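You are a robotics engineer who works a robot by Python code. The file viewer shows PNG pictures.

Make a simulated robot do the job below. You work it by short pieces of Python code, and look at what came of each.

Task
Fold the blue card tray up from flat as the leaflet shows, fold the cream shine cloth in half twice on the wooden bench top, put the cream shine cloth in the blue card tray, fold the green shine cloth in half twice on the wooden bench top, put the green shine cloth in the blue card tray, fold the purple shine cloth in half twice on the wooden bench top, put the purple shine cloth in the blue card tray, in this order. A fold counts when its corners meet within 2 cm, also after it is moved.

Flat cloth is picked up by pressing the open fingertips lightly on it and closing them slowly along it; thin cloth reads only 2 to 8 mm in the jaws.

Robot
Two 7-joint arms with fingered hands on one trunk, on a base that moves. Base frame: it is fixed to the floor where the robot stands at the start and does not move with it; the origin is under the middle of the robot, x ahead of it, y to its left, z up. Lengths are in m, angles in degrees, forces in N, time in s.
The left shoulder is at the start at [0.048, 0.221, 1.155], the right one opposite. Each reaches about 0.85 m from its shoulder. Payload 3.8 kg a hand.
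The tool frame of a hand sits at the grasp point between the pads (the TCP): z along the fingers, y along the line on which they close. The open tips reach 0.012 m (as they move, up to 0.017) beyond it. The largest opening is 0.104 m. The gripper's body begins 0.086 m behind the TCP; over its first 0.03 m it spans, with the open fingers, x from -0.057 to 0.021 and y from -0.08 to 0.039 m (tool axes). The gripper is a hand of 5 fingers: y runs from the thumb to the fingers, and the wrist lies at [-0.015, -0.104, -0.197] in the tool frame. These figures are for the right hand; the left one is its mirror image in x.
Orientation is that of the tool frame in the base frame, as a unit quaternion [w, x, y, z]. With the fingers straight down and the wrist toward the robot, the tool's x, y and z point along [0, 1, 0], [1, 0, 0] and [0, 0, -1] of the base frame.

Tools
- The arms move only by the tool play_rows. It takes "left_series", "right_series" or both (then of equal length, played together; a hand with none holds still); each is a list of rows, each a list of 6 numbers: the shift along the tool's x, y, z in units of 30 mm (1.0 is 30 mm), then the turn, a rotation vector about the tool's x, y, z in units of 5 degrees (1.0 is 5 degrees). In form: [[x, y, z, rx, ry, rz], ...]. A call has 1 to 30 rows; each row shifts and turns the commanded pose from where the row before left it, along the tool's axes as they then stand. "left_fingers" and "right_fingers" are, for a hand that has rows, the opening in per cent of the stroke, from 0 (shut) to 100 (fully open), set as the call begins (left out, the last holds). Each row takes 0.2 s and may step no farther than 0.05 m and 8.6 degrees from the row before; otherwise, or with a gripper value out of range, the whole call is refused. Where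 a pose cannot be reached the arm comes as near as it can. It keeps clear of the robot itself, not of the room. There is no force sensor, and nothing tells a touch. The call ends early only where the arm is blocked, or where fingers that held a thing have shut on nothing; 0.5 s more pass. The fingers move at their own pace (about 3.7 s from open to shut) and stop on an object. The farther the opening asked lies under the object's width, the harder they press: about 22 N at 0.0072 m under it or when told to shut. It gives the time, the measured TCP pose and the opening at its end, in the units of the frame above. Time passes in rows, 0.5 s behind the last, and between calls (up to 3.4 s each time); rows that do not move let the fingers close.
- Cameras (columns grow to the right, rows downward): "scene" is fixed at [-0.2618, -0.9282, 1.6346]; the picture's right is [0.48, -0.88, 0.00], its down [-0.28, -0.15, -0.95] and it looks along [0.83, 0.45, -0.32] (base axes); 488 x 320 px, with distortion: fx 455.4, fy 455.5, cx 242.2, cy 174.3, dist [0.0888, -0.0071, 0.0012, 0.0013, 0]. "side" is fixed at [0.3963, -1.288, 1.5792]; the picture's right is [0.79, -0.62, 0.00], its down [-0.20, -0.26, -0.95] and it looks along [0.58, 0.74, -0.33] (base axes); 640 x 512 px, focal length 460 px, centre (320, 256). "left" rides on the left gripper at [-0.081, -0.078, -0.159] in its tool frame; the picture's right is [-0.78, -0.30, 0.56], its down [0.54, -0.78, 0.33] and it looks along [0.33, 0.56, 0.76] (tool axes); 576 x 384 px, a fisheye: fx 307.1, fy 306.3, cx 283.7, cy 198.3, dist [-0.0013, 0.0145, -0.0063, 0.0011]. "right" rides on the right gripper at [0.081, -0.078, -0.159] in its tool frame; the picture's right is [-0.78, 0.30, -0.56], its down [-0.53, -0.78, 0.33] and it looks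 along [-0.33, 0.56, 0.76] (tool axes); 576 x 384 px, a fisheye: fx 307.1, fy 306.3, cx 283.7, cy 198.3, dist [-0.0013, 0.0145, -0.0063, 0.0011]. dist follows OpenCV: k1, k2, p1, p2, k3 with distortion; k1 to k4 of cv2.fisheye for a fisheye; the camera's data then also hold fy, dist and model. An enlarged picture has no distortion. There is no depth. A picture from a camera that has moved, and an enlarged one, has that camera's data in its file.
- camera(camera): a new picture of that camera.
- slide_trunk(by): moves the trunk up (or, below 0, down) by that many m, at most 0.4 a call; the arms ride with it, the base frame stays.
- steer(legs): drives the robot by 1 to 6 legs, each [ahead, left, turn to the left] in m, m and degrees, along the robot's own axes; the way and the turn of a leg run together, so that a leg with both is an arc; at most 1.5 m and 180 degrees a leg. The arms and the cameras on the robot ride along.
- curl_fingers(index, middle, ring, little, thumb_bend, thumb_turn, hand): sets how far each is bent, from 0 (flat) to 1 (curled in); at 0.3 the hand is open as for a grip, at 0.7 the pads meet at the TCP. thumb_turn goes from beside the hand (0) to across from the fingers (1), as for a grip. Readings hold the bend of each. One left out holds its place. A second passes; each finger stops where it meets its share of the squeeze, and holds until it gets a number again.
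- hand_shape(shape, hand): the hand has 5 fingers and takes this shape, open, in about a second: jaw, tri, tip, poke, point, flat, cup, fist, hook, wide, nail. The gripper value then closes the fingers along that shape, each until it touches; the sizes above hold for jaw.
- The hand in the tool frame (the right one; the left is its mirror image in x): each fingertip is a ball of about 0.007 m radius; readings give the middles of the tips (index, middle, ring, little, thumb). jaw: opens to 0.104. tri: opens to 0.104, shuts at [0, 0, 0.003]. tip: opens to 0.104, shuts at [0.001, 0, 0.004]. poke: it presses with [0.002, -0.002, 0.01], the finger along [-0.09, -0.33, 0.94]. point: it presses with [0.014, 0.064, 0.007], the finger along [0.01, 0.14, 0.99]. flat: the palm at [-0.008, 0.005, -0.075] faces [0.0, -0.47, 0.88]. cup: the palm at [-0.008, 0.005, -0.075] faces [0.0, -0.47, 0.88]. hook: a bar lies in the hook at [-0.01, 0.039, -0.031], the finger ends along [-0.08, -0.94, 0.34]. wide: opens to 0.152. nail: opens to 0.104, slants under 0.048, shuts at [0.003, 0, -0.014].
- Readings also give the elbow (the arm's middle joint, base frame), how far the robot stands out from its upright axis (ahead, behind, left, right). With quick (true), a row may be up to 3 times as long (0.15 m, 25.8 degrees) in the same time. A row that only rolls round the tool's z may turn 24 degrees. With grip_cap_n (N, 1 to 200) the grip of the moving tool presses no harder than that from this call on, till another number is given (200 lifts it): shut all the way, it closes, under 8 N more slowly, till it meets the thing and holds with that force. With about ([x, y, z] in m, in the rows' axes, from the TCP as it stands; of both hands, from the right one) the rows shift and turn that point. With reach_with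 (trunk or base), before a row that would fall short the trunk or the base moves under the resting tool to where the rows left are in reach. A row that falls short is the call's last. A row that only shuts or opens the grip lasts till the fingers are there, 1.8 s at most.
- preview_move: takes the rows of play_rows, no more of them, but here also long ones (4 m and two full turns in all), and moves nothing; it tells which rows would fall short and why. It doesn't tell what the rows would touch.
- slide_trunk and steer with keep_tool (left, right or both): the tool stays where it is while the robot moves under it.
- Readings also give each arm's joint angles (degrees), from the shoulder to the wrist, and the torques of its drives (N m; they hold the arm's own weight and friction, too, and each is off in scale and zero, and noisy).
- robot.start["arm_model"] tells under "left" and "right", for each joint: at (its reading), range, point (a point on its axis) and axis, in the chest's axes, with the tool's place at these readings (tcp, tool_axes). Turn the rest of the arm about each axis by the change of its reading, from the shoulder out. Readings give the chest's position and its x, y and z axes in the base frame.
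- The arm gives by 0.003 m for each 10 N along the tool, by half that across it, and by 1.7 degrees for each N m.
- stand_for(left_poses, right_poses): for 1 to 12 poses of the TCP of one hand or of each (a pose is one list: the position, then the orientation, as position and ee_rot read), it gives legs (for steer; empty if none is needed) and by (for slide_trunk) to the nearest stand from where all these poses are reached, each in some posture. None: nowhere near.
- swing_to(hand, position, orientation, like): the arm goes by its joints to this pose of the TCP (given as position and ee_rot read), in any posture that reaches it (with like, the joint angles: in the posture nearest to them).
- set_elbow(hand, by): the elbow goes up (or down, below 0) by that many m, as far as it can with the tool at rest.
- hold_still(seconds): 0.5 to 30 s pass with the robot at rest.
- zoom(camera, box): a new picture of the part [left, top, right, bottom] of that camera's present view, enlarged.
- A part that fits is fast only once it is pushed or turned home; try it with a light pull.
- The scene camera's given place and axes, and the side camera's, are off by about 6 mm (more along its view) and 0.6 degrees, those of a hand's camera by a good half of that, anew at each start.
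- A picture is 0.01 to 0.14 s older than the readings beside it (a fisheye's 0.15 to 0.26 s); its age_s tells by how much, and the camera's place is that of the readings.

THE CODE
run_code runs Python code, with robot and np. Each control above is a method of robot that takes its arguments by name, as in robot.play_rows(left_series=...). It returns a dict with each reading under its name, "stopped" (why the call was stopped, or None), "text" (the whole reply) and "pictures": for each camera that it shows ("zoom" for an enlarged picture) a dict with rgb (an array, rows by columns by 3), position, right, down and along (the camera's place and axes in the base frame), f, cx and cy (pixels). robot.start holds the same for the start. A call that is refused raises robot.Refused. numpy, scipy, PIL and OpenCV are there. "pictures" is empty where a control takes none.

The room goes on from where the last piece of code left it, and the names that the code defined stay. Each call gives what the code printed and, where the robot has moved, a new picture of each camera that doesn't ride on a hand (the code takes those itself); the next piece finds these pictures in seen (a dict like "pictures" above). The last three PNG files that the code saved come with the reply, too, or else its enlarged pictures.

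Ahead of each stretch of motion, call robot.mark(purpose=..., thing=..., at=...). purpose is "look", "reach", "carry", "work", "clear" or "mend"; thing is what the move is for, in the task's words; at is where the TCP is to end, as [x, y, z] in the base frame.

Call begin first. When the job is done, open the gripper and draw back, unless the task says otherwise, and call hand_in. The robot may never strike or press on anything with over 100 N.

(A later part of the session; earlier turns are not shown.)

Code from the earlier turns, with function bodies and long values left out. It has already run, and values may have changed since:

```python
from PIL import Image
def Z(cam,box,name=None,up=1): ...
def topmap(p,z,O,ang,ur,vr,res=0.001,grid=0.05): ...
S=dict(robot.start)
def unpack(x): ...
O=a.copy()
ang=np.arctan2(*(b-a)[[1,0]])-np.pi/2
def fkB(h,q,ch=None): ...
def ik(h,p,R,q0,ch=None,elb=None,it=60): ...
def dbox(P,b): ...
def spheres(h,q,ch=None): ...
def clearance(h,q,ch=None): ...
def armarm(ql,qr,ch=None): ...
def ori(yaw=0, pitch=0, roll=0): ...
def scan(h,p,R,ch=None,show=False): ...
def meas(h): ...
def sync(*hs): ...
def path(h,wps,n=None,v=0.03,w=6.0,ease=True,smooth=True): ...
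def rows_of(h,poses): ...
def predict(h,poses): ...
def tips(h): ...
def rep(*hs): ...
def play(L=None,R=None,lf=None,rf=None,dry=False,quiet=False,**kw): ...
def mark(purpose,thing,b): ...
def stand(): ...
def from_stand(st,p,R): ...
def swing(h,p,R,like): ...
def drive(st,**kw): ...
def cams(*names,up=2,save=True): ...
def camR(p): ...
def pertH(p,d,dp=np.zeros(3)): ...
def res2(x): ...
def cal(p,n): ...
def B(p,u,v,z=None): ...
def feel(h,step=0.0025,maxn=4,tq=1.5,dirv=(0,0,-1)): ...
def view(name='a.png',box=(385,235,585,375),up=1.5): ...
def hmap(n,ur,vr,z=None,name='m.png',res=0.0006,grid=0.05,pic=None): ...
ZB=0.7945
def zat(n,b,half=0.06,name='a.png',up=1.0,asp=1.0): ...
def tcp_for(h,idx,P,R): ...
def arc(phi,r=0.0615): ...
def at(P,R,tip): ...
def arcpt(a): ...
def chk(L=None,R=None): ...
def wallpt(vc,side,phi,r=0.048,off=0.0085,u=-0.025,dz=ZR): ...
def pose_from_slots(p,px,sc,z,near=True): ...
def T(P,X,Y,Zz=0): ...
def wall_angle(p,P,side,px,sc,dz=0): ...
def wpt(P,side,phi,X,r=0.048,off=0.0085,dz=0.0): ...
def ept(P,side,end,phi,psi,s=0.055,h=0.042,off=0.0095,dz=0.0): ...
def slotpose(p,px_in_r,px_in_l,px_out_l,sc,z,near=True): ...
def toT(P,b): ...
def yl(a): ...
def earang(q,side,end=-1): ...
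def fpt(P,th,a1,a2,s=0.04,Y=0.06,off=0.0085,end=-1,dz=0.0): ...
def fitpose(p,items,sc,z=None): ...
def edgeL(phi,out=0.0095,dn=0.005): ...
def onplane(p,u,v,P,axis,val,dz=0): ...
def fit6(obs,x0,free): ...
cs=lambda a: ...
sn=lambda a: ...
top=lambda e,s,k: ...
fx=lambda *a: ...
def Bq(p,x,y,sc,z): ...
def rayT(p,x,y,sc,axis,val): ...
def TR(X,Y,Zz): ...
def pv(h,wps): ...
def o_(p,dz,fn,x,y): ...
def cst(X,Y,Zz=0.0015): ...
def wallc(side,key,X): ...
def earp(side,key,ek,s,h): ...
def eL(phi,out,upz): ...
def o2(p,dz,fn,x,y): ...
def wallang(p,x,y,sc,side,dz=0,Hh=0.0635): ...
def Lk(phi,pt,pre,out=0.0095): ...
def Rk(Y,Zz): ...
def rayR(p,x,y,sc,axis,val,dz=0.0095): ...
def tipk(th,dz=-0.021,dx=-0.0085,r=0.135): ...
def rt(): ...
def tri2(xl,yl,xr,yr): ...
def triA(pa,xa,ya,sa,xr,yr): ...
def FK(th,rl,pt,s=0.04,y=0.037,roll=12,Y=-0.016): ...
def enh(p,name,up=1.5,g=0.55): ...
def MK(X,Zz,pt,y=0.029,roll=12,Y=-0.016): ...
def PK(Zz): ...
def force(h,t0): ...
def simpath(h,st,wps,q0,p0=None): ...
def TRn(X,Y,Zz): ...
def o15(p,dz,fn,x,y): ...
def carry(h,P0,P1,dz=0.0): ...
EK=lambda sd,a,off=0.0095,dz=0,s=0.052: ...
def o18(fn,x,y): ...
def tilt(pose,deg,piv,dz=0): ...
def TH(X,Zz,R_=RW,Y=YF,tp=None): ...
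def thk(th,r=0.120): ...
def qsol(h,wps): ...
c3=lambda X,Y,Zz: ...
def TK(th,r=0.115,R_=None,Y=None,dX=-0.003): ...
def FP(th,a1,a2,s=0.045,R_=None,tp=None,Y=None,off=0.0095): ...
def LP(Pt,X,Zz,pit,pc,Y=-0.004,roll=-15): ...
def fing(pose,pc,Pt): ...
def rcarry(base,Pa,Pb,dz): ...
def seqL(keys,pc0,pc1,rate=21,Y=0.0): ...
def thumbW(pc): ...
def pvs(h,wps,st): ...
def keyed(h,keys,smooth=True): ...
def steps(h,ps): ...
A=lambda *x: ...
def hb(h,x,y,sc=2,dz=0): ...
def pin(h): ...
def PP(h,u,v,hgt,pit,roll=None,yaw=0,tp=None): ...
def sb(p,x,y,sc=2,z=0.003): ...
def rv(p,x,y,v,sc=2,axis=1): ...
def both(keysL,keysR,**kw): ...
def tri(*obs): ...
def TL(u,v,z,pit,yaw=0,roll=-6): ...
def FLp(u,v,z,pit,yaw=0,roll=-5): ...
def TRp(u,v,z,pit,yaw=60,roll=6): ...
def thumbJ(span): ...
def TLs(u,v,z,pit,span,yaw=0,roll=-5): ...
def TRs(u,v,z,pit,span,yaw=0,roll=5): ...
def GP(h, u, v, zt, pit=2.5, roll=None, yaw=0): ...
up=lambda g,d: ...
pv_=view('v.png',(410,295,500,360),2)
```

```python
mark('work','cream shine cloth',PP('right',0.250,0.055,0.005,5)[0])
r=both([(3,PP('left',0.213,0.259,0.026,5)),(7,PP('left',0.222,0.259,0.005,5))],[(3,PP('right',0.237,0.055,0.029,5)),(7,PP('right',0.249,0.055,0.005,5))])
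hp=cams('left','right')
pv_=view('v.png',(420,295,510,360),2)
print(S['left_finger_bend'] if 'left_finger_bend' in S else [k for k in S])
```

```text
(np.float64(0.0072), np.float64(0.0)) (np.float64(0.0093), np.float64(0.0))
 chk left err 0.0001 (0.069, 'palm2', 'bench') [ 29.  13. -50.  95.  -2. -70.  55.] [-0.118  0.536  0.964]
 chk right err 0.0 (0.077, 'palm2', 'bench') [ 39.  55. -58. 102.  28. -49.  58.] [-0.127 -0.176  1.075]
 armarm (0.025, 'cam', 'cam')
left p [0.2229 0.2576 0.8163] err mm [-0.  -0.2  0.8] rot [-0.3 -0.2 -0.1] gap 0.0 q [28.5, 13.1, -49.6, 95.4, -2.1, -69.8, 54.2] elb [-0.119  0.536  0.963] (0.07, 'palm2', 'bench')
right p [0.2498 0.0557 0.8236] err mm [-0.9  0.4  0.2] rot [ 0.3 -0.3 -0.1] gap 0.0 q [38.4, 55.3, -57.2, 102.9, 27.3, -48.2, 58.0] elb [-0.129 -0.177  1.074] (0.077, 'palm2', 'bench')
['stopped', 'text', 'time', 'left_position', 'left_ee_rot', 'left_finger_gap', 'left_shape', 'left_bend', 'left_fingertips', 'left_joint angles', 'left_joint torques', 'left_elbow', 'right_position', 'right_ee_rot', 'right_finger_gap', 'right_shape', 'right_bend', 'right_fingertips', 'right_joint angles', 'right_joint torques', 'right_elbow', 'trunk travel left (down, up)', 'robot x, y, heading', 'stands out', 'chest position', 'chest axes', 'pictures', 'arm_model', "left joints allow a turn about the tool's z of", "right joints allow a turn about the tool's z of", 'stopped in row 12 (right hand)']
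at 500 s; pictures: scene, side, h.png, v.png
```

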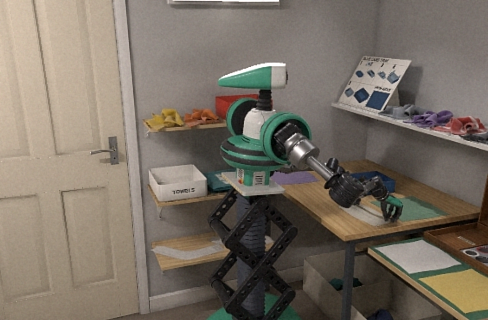

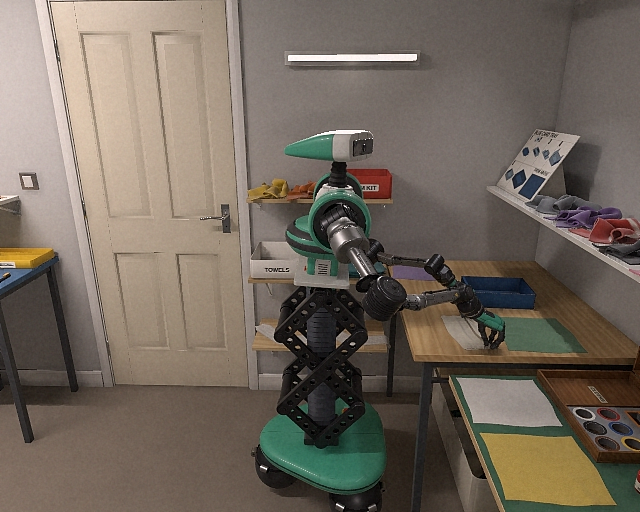

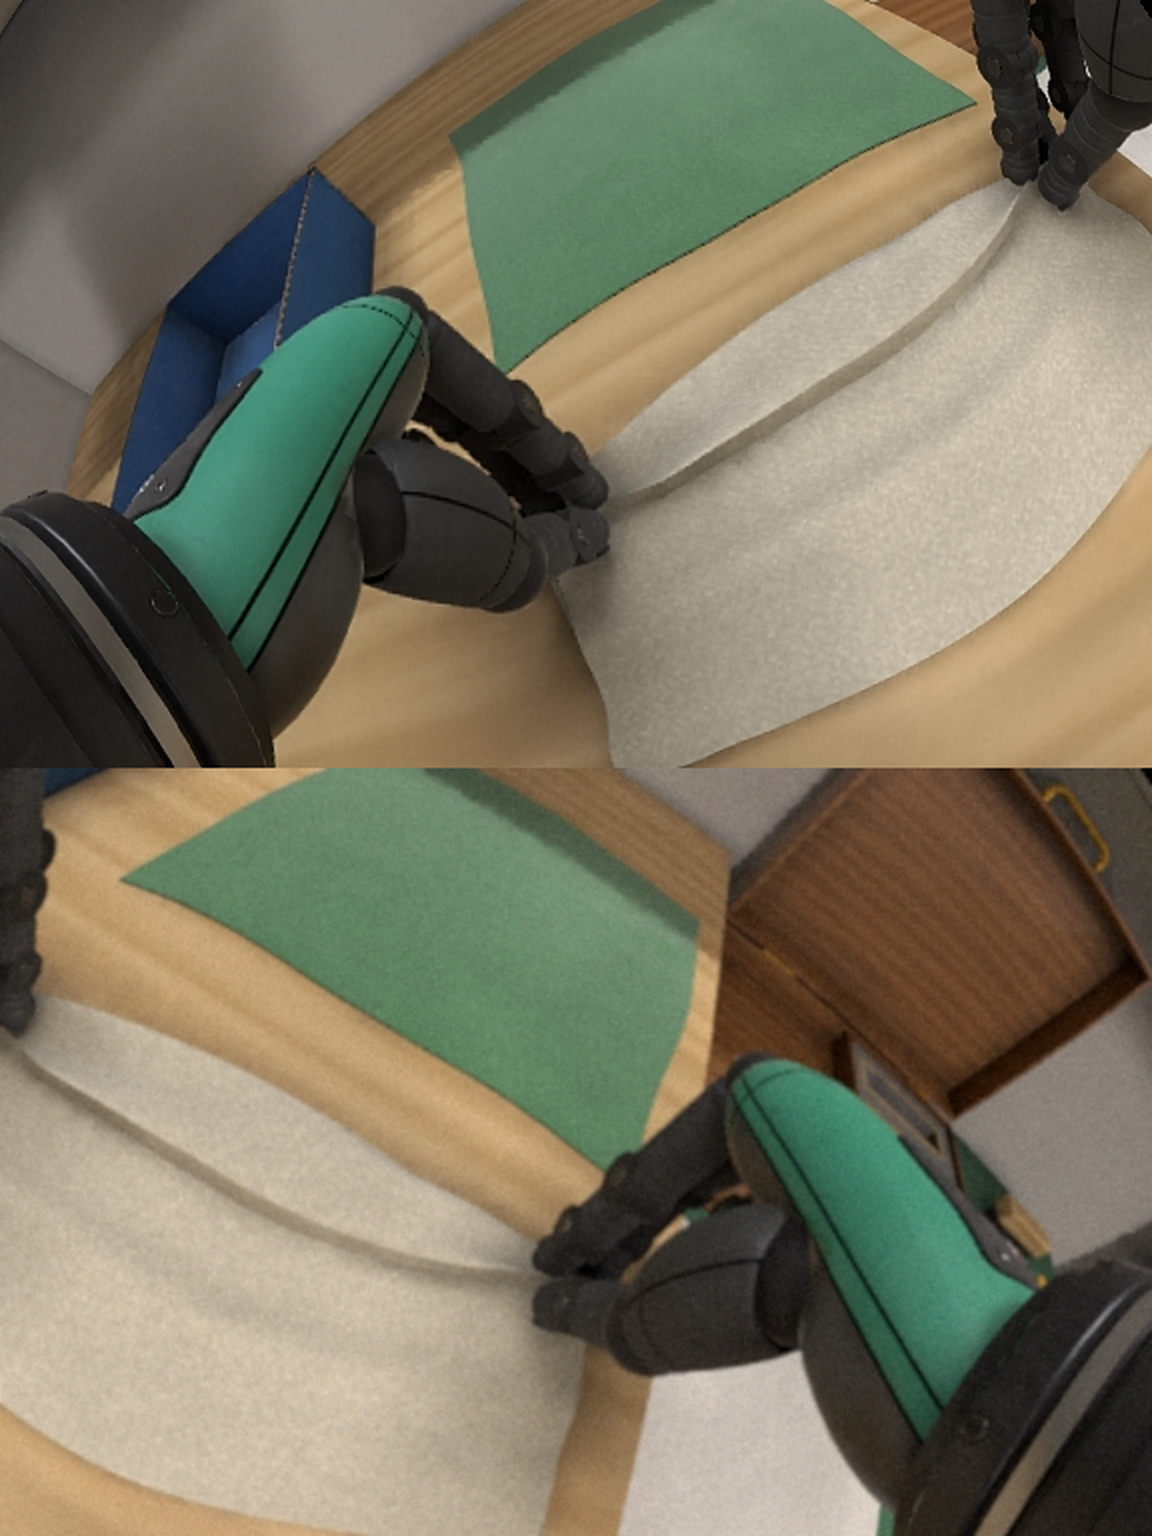

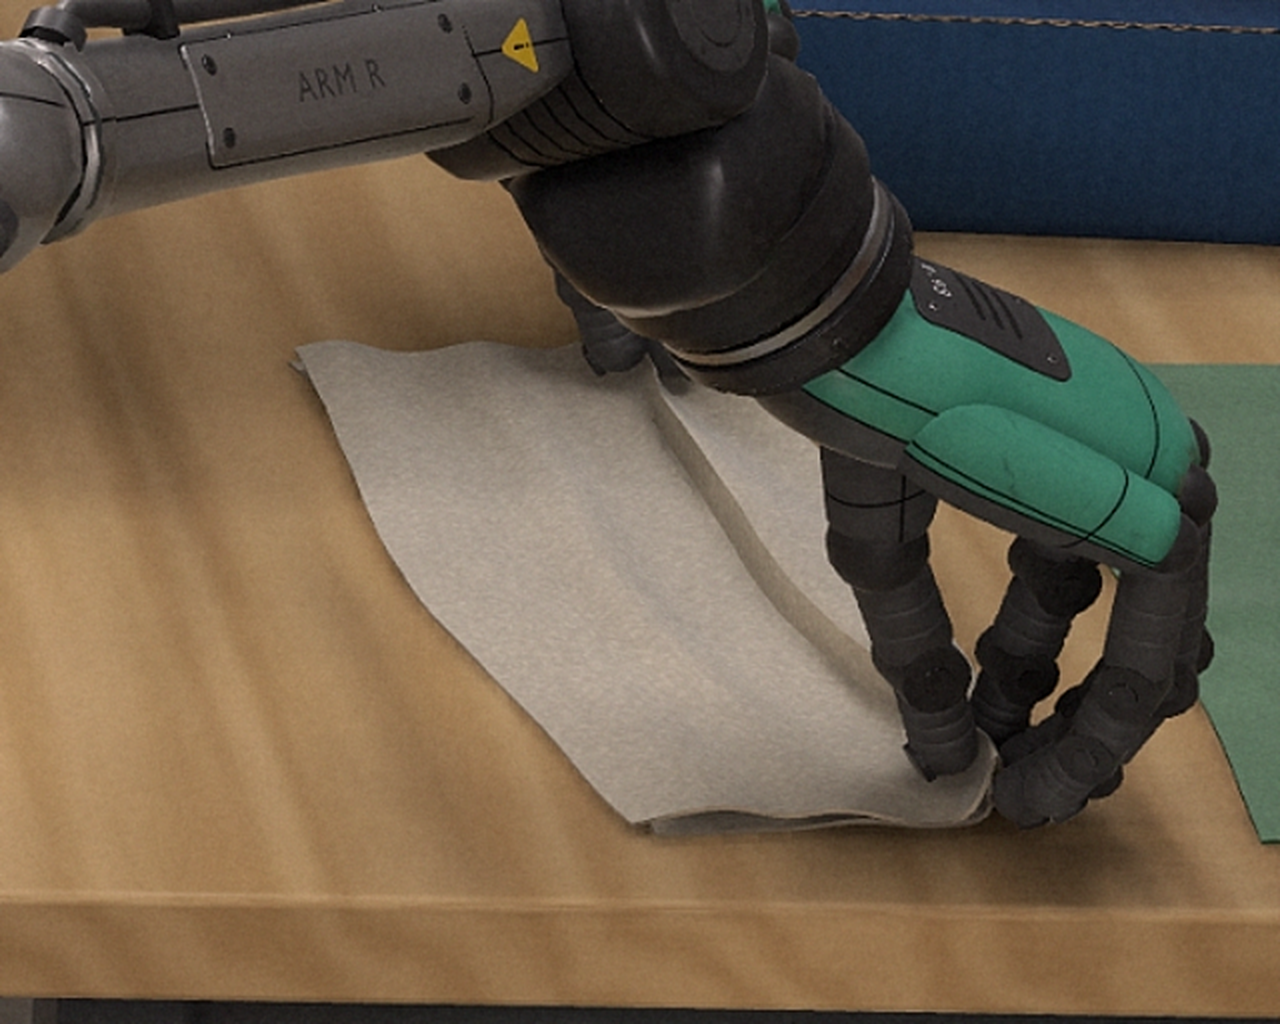

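```python
print(S['left_bend'],S['right_bend'],S['left_fingertips'],S['right_fingertips'])
for nm,x,y in [('TL',297,347),('BL',289,363),('TR',636,824),('BR',650,833),('mid',430,610)]:
    print(nm,sb(pv_,x,y,2,0.003))
yw=-84
kL=[(5,PP('left',0.234,0.259,0.007,5)),(9,PP('left',0.236,0.259,0.045,5)),(24,up(GP('left',0.205,0.16,0.8055,2.5,0,yw),0.06))]
kR=[(5,PP('right',0.261,0.055,0.007,5)),(9,PP('right',0.262,0.05,0.05,5)),(24,PP('right',0.13,-0.09,0.13,5,0,30))]
Lp=keyed('left',kL);Rp=keyed('right',kR)
print(steps('left',Lp),steps('right',Rp));print(chk(Lp,Rp))
Lp2=Lp+[GP('left',0.205,0.16,0.8055,2.5,0,yw),PP('left',0.2,0.2,0.07,5,0,yw),PP('left',0.2,0.22,0.14,5,0,yw),PP('left',0.21,0.14,0.07,5,0,yw),PP('left',0.215,0.06,0.0,5,0,yw)]
print(chk(Lp2,Rp))
print([ (j['range']) for j in robot.start['arm_model']['left']['joints']] if 'joints' in robot.start['arm_model']['left'] else robot.start['arm_model']['left'])
```

```text
[0.69, 0.7, 0.72, 0.72, 0.7, 1.0] [0.68, 0.7, 0.72, 0.72, 0.7, 1.0] [[-0.0041, 0.0051, 0.0046], [0.011, 0.0058, 0.0033], [0.028, -0.0012, 0.0006], [0.043, 0.0022, -0.0138], [-0.0004, -0.008, 0.0035]] [[0.0064, 0.0045, 0.0047], [-0.0098, 0.0061, 0.0048], [-0.0265, -0.0005, 0.0], [-0.0426, 0.0012, -0.0114], [0.0001, -0.0096, 0.0036]]
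TL [0.1393 0.2818 0.7975]
BL [0.1352 0.2722 0.7975]
TR [0.1663 0.0366 0.7975]
BR [0.1684 0.0326 0.7975]
mid [0.1419 0.1376 0.7975]
(np.float64(0.0127), np.float64(7.9)) (np.float64(0.0187), np.float64(2.8))
 chk left err 0.0001 (0.069, 'palm2', 'bench') [ 54.   8. -58.  73.  68. -65. -39.] [-0.022  0.509  1.042]
 chk right err 0.0001 (0.077, 'palm2', 'bench') [ 42. 103. -58. 120. 103. -27. -19.] [-0.26  -0.242  1.262]
 armarm (0.026, 'cam', 'cam')
True
 chk left err 0.0001 (0.055, 'elb', 'upper') [ 57. -14. -59.  38.  70. -52. -52.] [-0.025  0.396  1.064]
 chk right err 0.0001 (0.077, 'palm2', 'bench') [ 42. 103. -58. 120. 103. -27. -19.] [-0.26  -0.242  1.262]
 armarm (0.026, 'cam', 'cam')
True
{'at': [79.72, 38.86, -55.08, 101.01, 50.04, -92.0, 48.34], 'range': [[-66.0, 170.0], [-23.0, 147.0], [-147.0, 147.0], [2.0, 144.0], [-164.0, 164.0], [-115.0, 115.0], [-172.0, 172.0]], 'point': [[0.0397, 0.1521, 0.0002], [0.0397, 0.2211, 0.0002], [0.1068, 0.2761, -0.0119], [0.2814, 0.3855, -0.0263], [0.3544, 0.3217, 0.0237], [0.4549, 0.1552, 0.1328], [0.4934, 0.1553, 0.0936]], 'axis': [[0.0, -1.0, 0.0], [0.1781, 0.0, 0.984], [-0.7662, -0.6274, 0.1387], [0.2073, -0.4458, -0.8708], [-0.4506, 0.7466, -0.4895], [-0.5324, -0.6648, -0.5239], [-0.7004, -0.0016, 0.7137]], 'slides': [False, False, False, False, False, False, False], 'tcp': [0.5841, 0.1406, -0.0492], 'tool_axes': [[-0.0012, 1.0, 0.001], [0.9915, 0.0011, 0.1298], [0.1298, 0.0012, -0.9915]]}
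at 500 s; pictures: none, as the robot has not moved
```

```python
mark('clear','cream shine cloth',PP('left',0.236,0.259,0.045,5)[0])
gL=up(GP('left',0.205,0.16,0.8055,2.5,0,yw),0.06)
kL=[(5,PP('left',0.234,0.259,0.007,5)),(9,PP('left',0.236,0.259,0.045,5)),(24,gL)]
kR=[(5,PP('right',0.261,0.055,0.007,5)),(9,PP('right',0.262,0.05,0.05,5)),(24,PP('right',0.17,-0.09,0.11,5,4,12))]
Lp=keyed('left',kL);Rp=keyed('right',kR)
print(steps('left',Lp),steps('right',Rp))
if chk(Lp,Rp):
    play(L=Lp[:9],R=Rp[:9],lf=21,rf=30)
pv_=view('v.png',(420,295,510,360),2)
hp=cams('left','right')
```

```text
(np.float64(0.0127), np.float64(7.9)) (np.float64(0.016), np.float64(1.1))
 chk left err 0.0001 (0.069, 'palm2', 'bench') [ 54.   8. -58.  73.  68. -65. -39.] [-0.022  0.509  1.042]
 chk right err 0.0001 (0.077, 'palm2', 'bench') [ 38.  95. -55. 116.  73. -29.  22.] [-0.232 -0.245  1.228]
 armarm (0.026, 'cam', 'cam')
left p [0.2365 0.2577 0.8562] err mm [-0.5 -0.1  0.7] rot [-0.3 -0.2 -0.1] gap 0.032 q [31.9, 11.9, -47.4, 97.2, 0.8, -74.6, 51.4] elb [-0.103  0.531  0.971] (0.109, 'elb', 'shirts')
right p [0.2621 0.0504 0.8689] err mm [-1.6 -0.   0.5] rot [ 0.3 -0.3 -0.1] gap 0.0307 q [43.7, 57.3, -56.6, 105.1, 33.9, -52.2, 54.9] elb [-0.121 -0.183  1.092] (0.123, 'palm2', 'bench')
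at 503 s; pictures: scene, side, v.png, h.png
```

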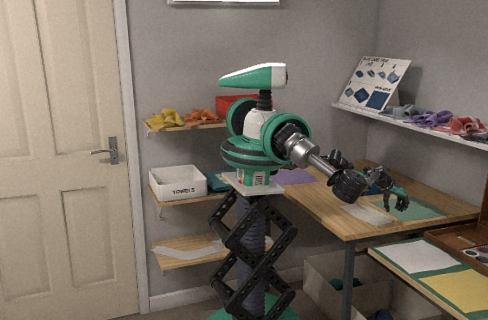

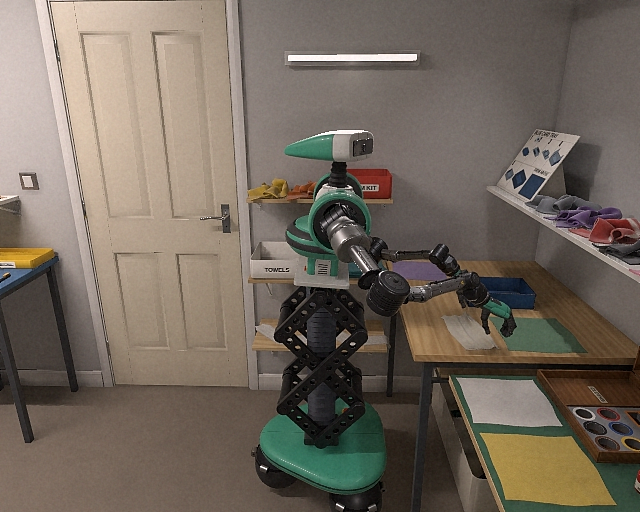

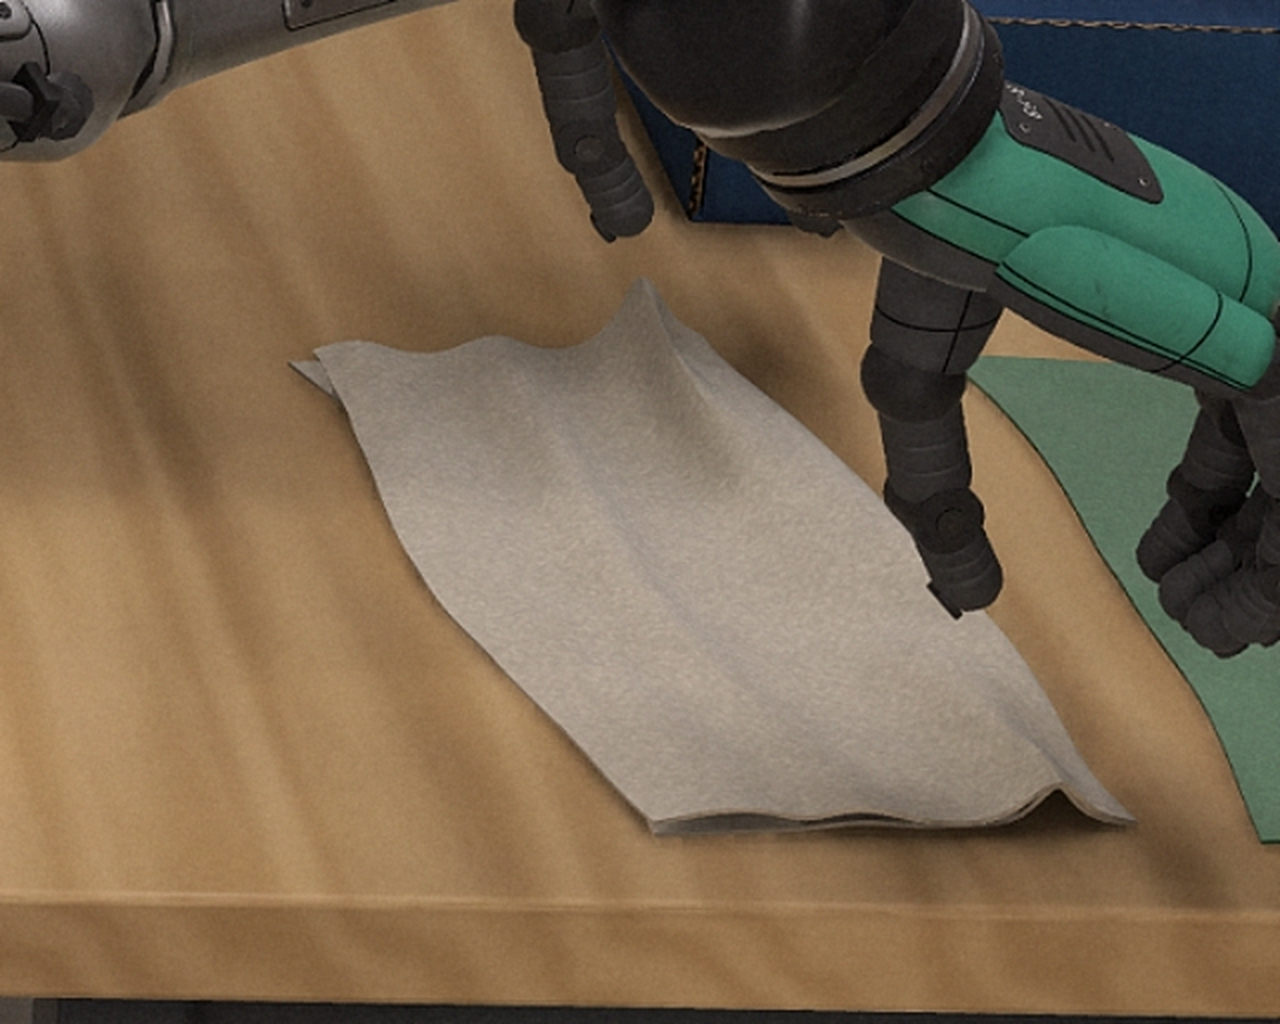

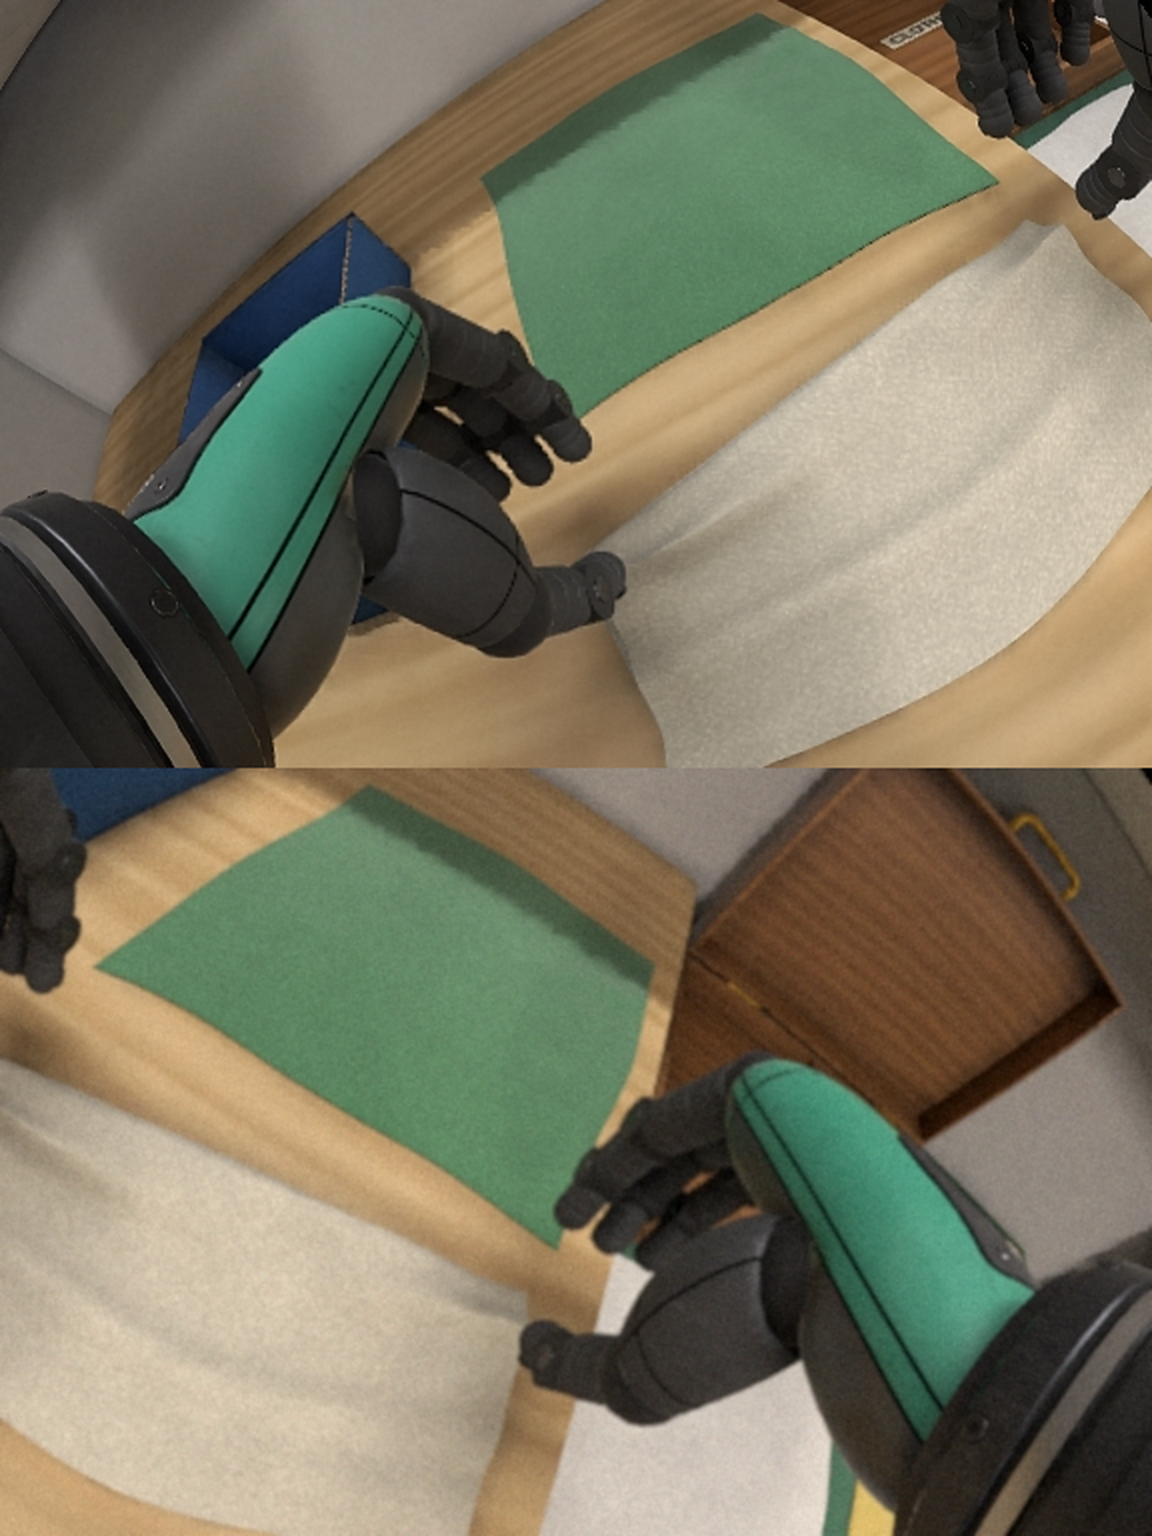

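```python
Image.fromarray(topmap(pv_,ZB+0.003,O,ang,(0.10,0.33),(0.0,0.32),0.0004,0.02)).save('m1.png')
hmap('left',(0.10,0.33),(0.0,0.32),ZB+0.004,'m2.png',0.0004,0.02)
hmap('right',(0.10,0.33),(0.0,0.32),ZB+0.0125,'m3.png',0.0004,0.02)
```

```text
at 503 s; pictures: m1.png, m2.png, m3.png
```

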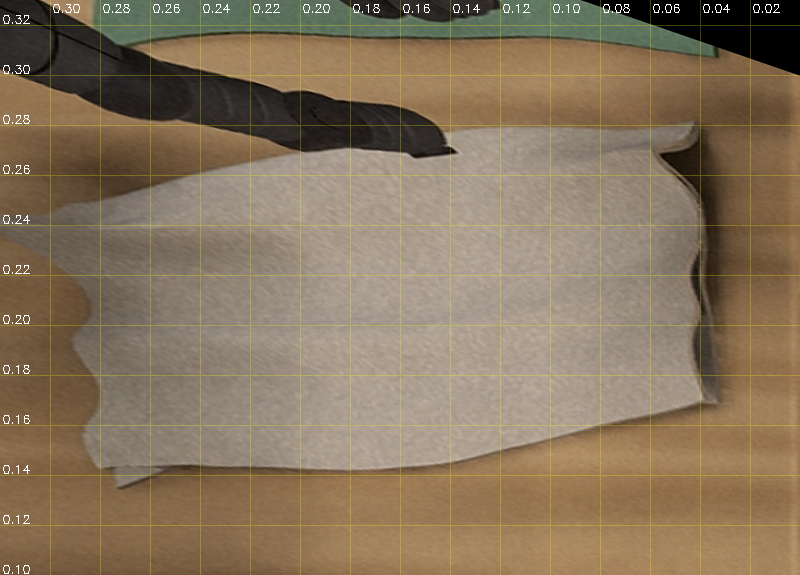

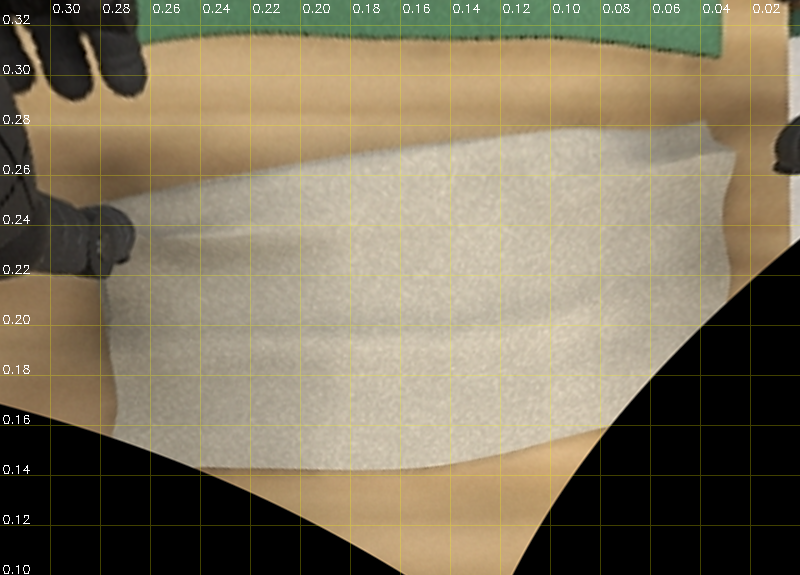

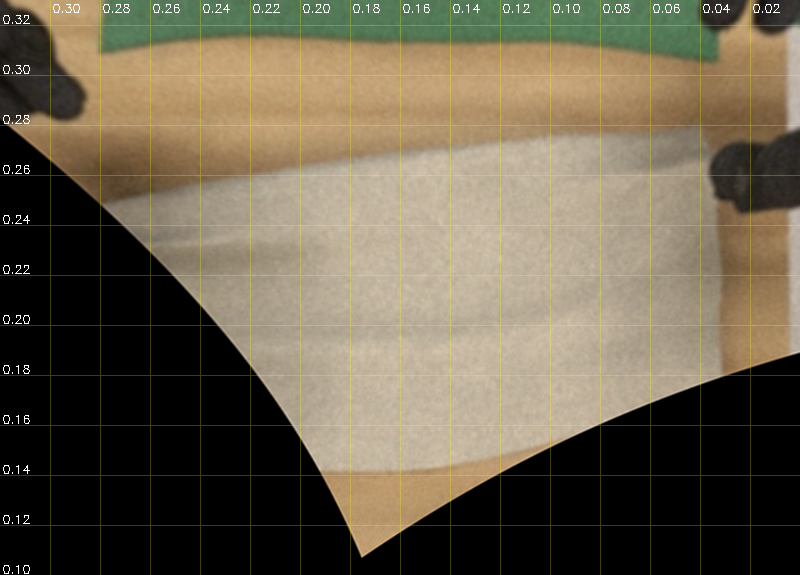

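```python
yw=-83
g=GP('left',0.206,0.156,0.8053,2.5,-2,yw)
mark('reach','cream shine cloth',g[0])
r=both([(13,up(g,0.05)),(16,up(g,0.022))],[(12,PP('right',0.17,-0.09,0.11,5,4,12)),(16,PP('right',0.17,-0.09,0.11,5,4,12))])
print(tips('left'))
hp=cams('left','right')
pv_=view('v.png',(420,295,510,360),2)
hmap('left',(0.10,0.33),(0.0,0.32),ZB+0.004,'m2.png',0.0004,0.02)
```

```text
(np.float64(0.013), np.float64(8.6)) (np.float64(0.02), np.float64(1.3))
 chk left err 0.0001 (0.086, 'palm2', 'bench') [ 52.   5. -58.  65.  69. -62. -42.] [-0.027  0.495  1.034]
 chk right err 0.0 (0.126, 'palm2', 'bench') [ 39.  95. -56. 117.  73. -28.  22.] [-0.233 -0.245  1.229]
 armarm (0.043, 'cam', 'cam')
left p [0.2061 0.1555 0.8313] err mm [ 0.1 -0.5  0.5] rot [-0.2 -0.2  0.2] gap 0.032 q [51.6, 5.2, -57.5, 66.0, 67.8, -62.2, -42.2] elb [-0.029  0.495  1.032] (0.087, 'palm2', 'bench')
right p [ 0.1687 -0.0894  0.9277] err mm [-1.2 -0.4  0.7] rot [ 0.3 -0.2 -0.3] gap 0.0307 q [38.0, 95.5, -54.8, 117.0, 72.8, -27.8, 22.5] elb [-0.234 -0.245  1.231] (0.208, 'palm2', 'side')
[[0.203  0.1313 0.8293]
 [0.2195 0.1343 0.8275]
 [0.2358 0.1366 0.8313]
 [0.251  0.1349 0.8435]
 [0.203  0.1786 0.8273]]
at 507 s; pictures: scene, side, h.png, v.png, m2.png
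```

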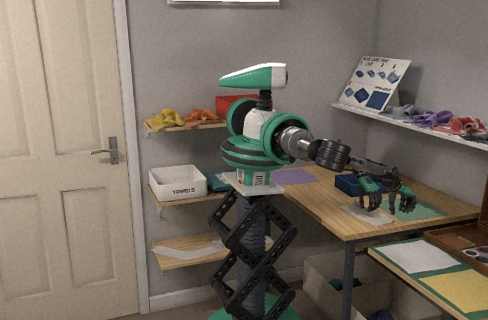

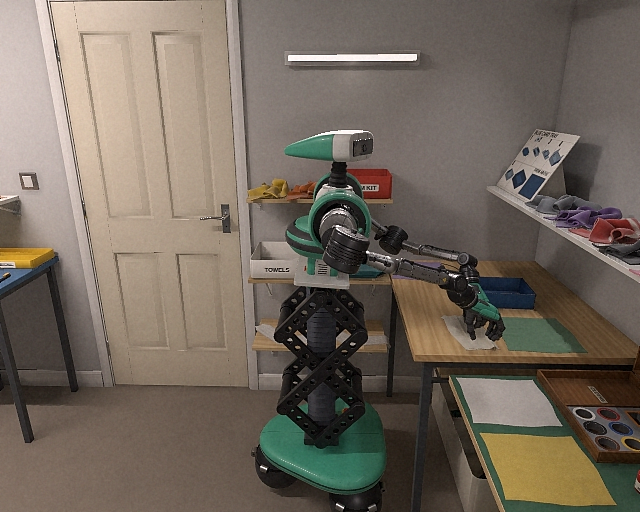

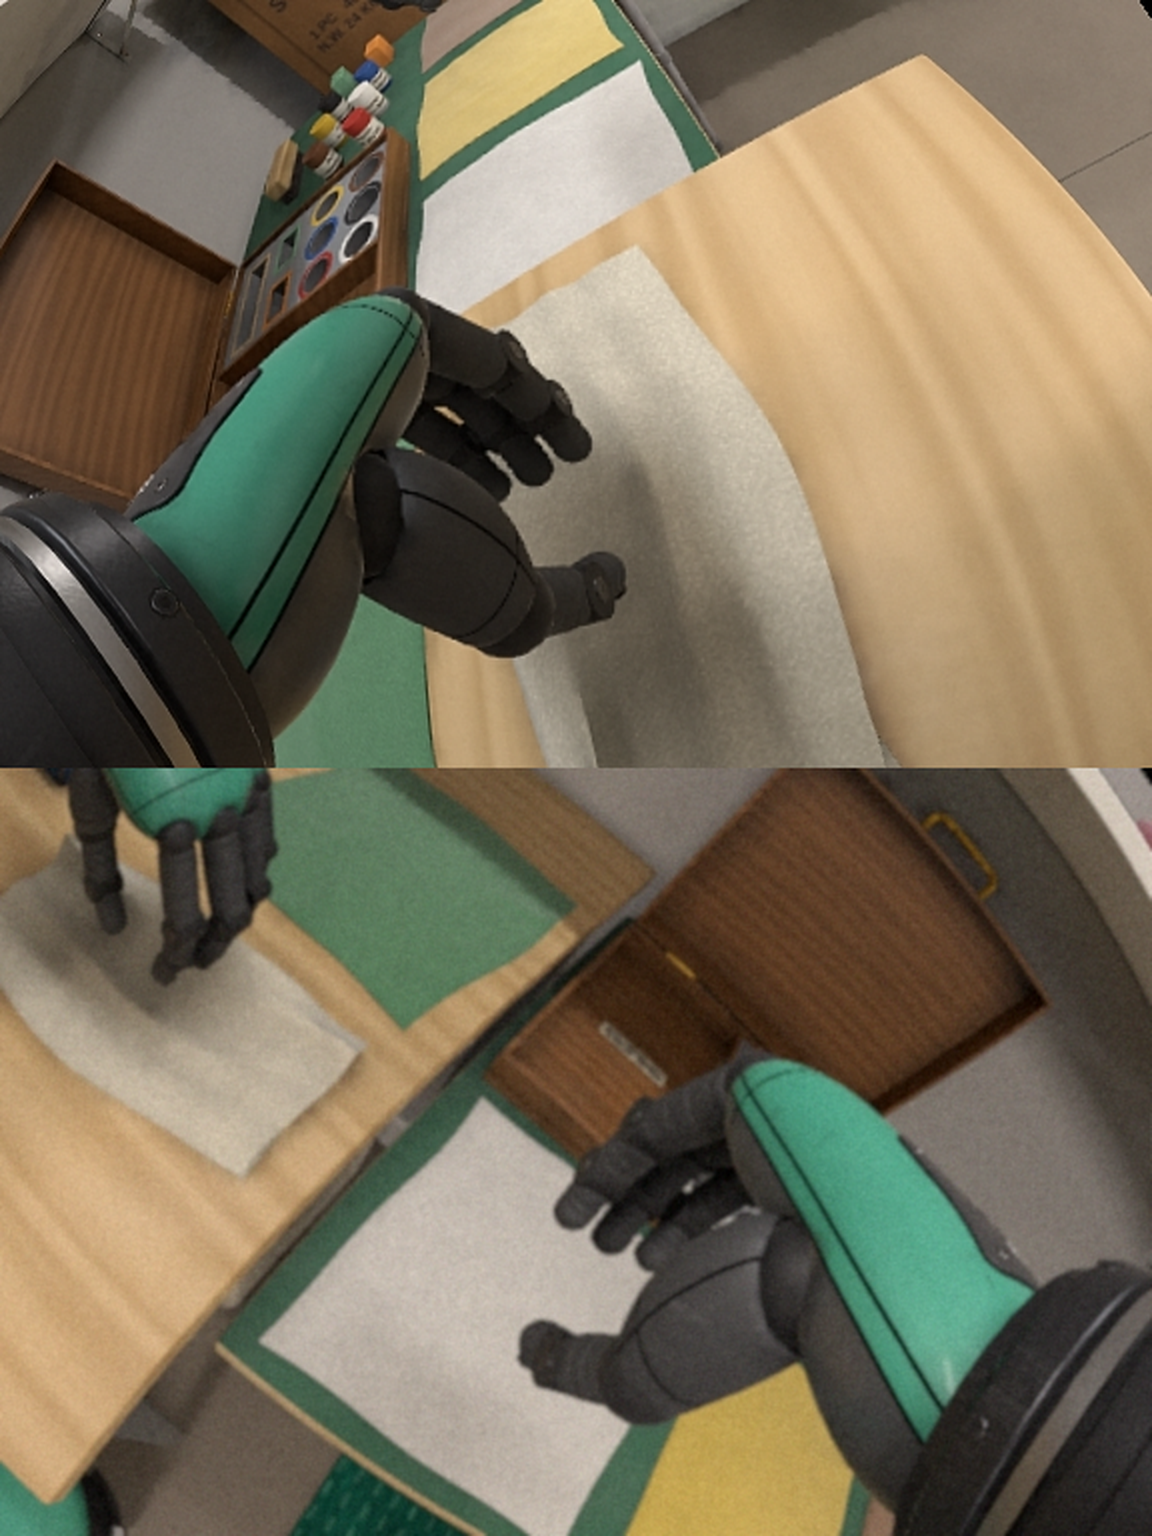

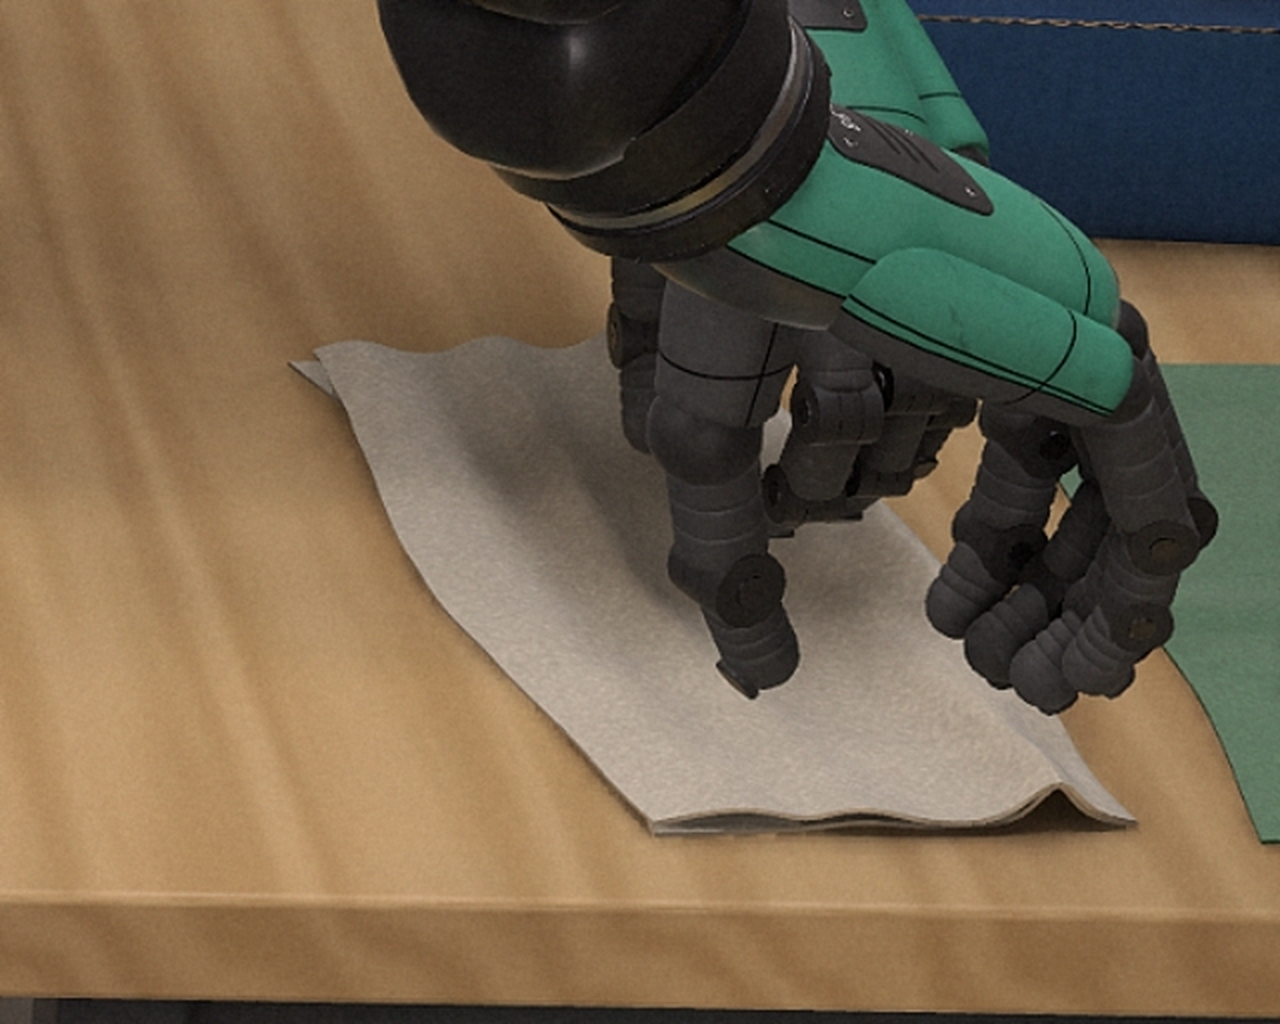

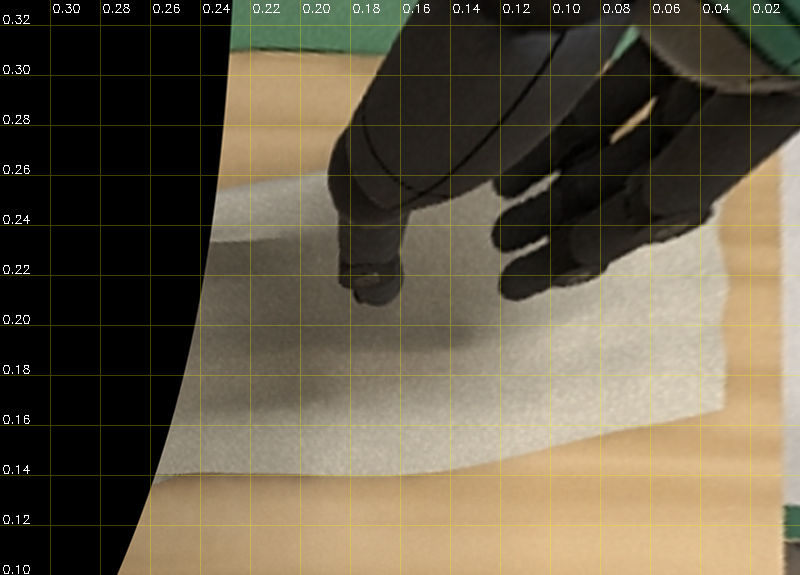

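```python
g=GP('left',0.203,0.155,0.8045,2.0,-1,yw)
tq0=np.array(S['left_joint torques']);b0=S['left_bend'];f0=np.array(S['left_fingertips'])
r=both([(5,g)],None)
print(tips('left'));print(b0,S['left_bend']);print((np.array(S['left_fingertips'])-f0).round(4));print(np.array(S['left_joint torques'])-tq0)
p1=zat('left',A(0.205,0.155,ZB+0.01),0.06,'a.png',1.5)
p2=zat('right',A(0.205,0.155,ZB+0.02),0.07,'b.png',1.5)
```

```text
(np.float64(0.006), np.float64(0.3))
 chk left err 0.0001 (0.063, 'palm2', 'bench') [ 50.   5. -59.  64.  67. -60. -44.] [-0.033  0.491  1.027]
 armarm (0.213, 'palm2', 'palm2')
left p [0.2028 0.1542 0.8115] err mm [-0.2 -0.8  3.5] rot [-0.2 -0.1  0.2] gap 0.0327 q [50.3, 4.6, -58.3, 64.4, 66.5, -60.1, -43.5] elb [-0.033  0.491  1.027] (0.068, 'palm2', 'bench')
[[0.1997 0.1301 0.8092]
 [0.2163 0.1331 0.8077]
 [0.2326 0.1353 0.8117]
 [0.2475 0.1335 0.8242]
 [0.1998 0.1774 0.8077]]
[0.57, 0.58, 0.58, 0.58, 0.57, 1.0] [0.57, 0.58, 0.58, 0.58, 0.57, 1.0]
[[0. 0. 0.]
 [0. 0. 0.]
 [0. 0. 0.]
 [0. 0. 0.]
 [0. 0. 0.]]
[-1.37  0.42 -1.62 -1.29 -0.39 -0.24 -0.01]
at 508 s; pictures: scene, side, a.png, b.png
```

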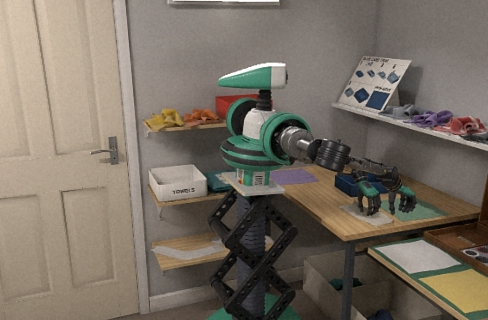

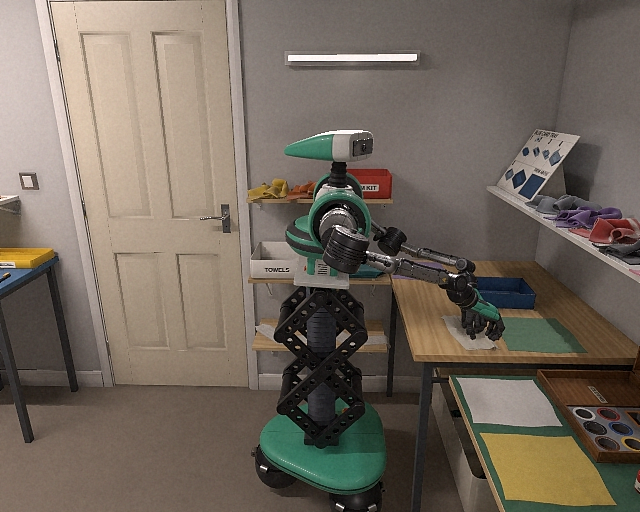

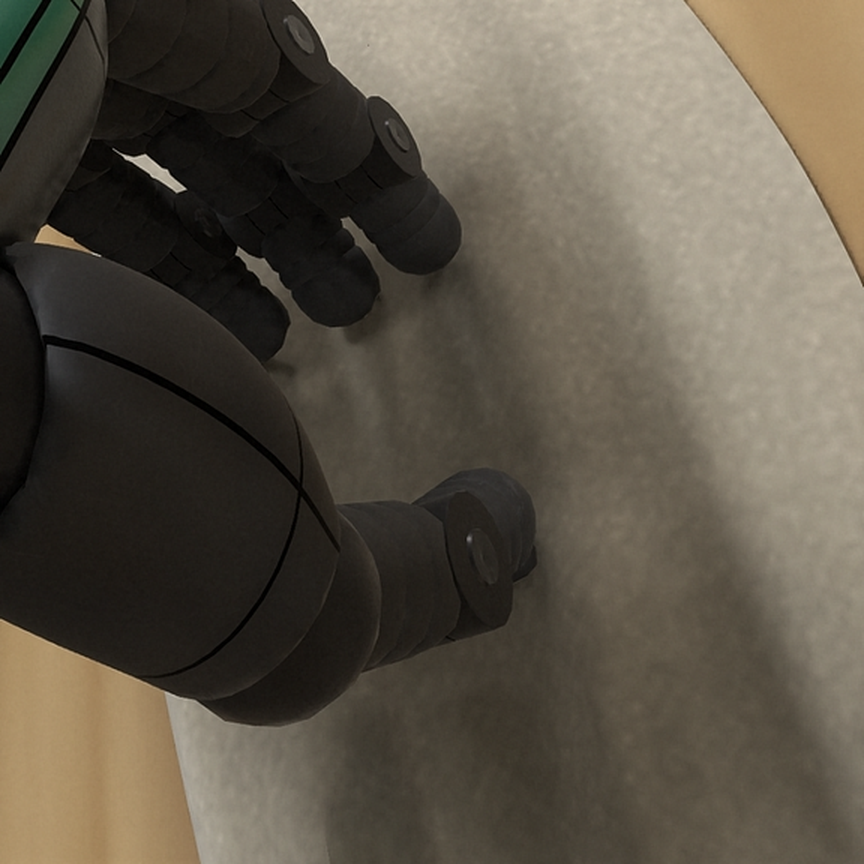

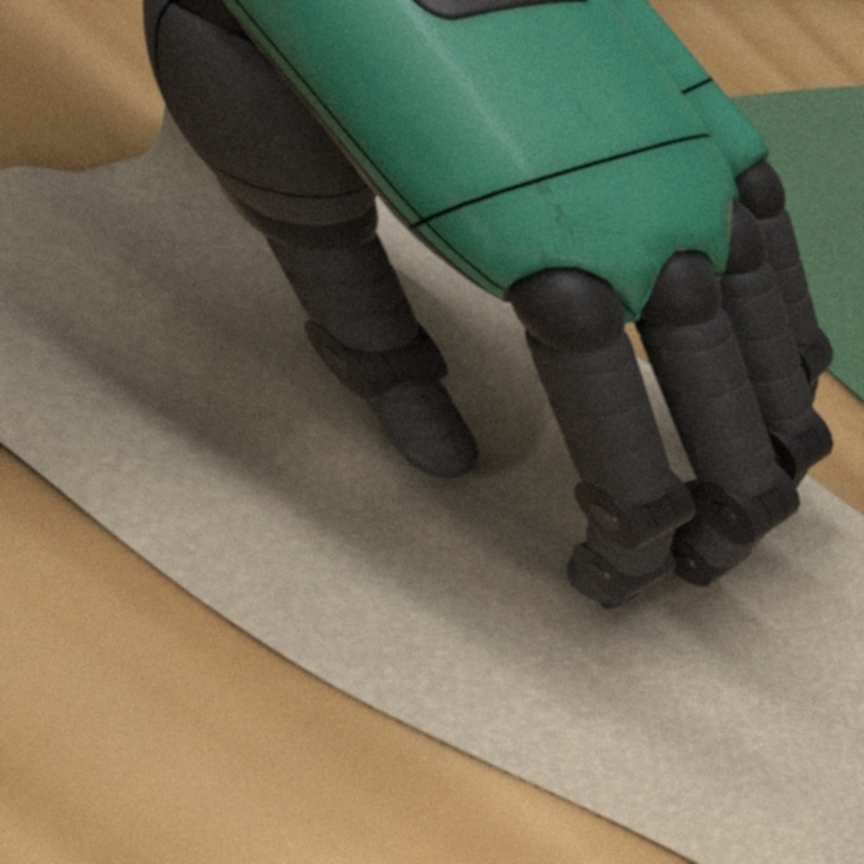

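```python
mark('work','cream shine cloth',up(g,0.03)[0])
play(L=[g]*7,lf=0)
print(tips('left'))
p2=zat('right',A(0.19,0.155,ZB+0.02),0.09,'b.png',1.5)
p1=cal(Z('scene',[335,190,395,230],'c.png',2),'scene')
hp=cams('left')
```

```text
left p [0.2024 0.1546 0.8103] err mm [-0.6 -0.4  2.3] rot [-0.1 -0.2  0.1] gap 0.0 q [50.1, 4.7, -58.4, 64.6, 66.5, -59.9, -43.6] elb [-0.033  0.492  1.026] (0.066, 'palm2', 'bench')
[[0.1967 0.1521 0.8068]
 [0.2153 0.1561 0.8076]
 [0.2293 0.1583 0.8095]
 [0.2443 0.1597 0.8219]
 [0.2053 0.1552 0.8095]]
at 511 s; pictures: scene, side, b.png, c.png, h.png
```

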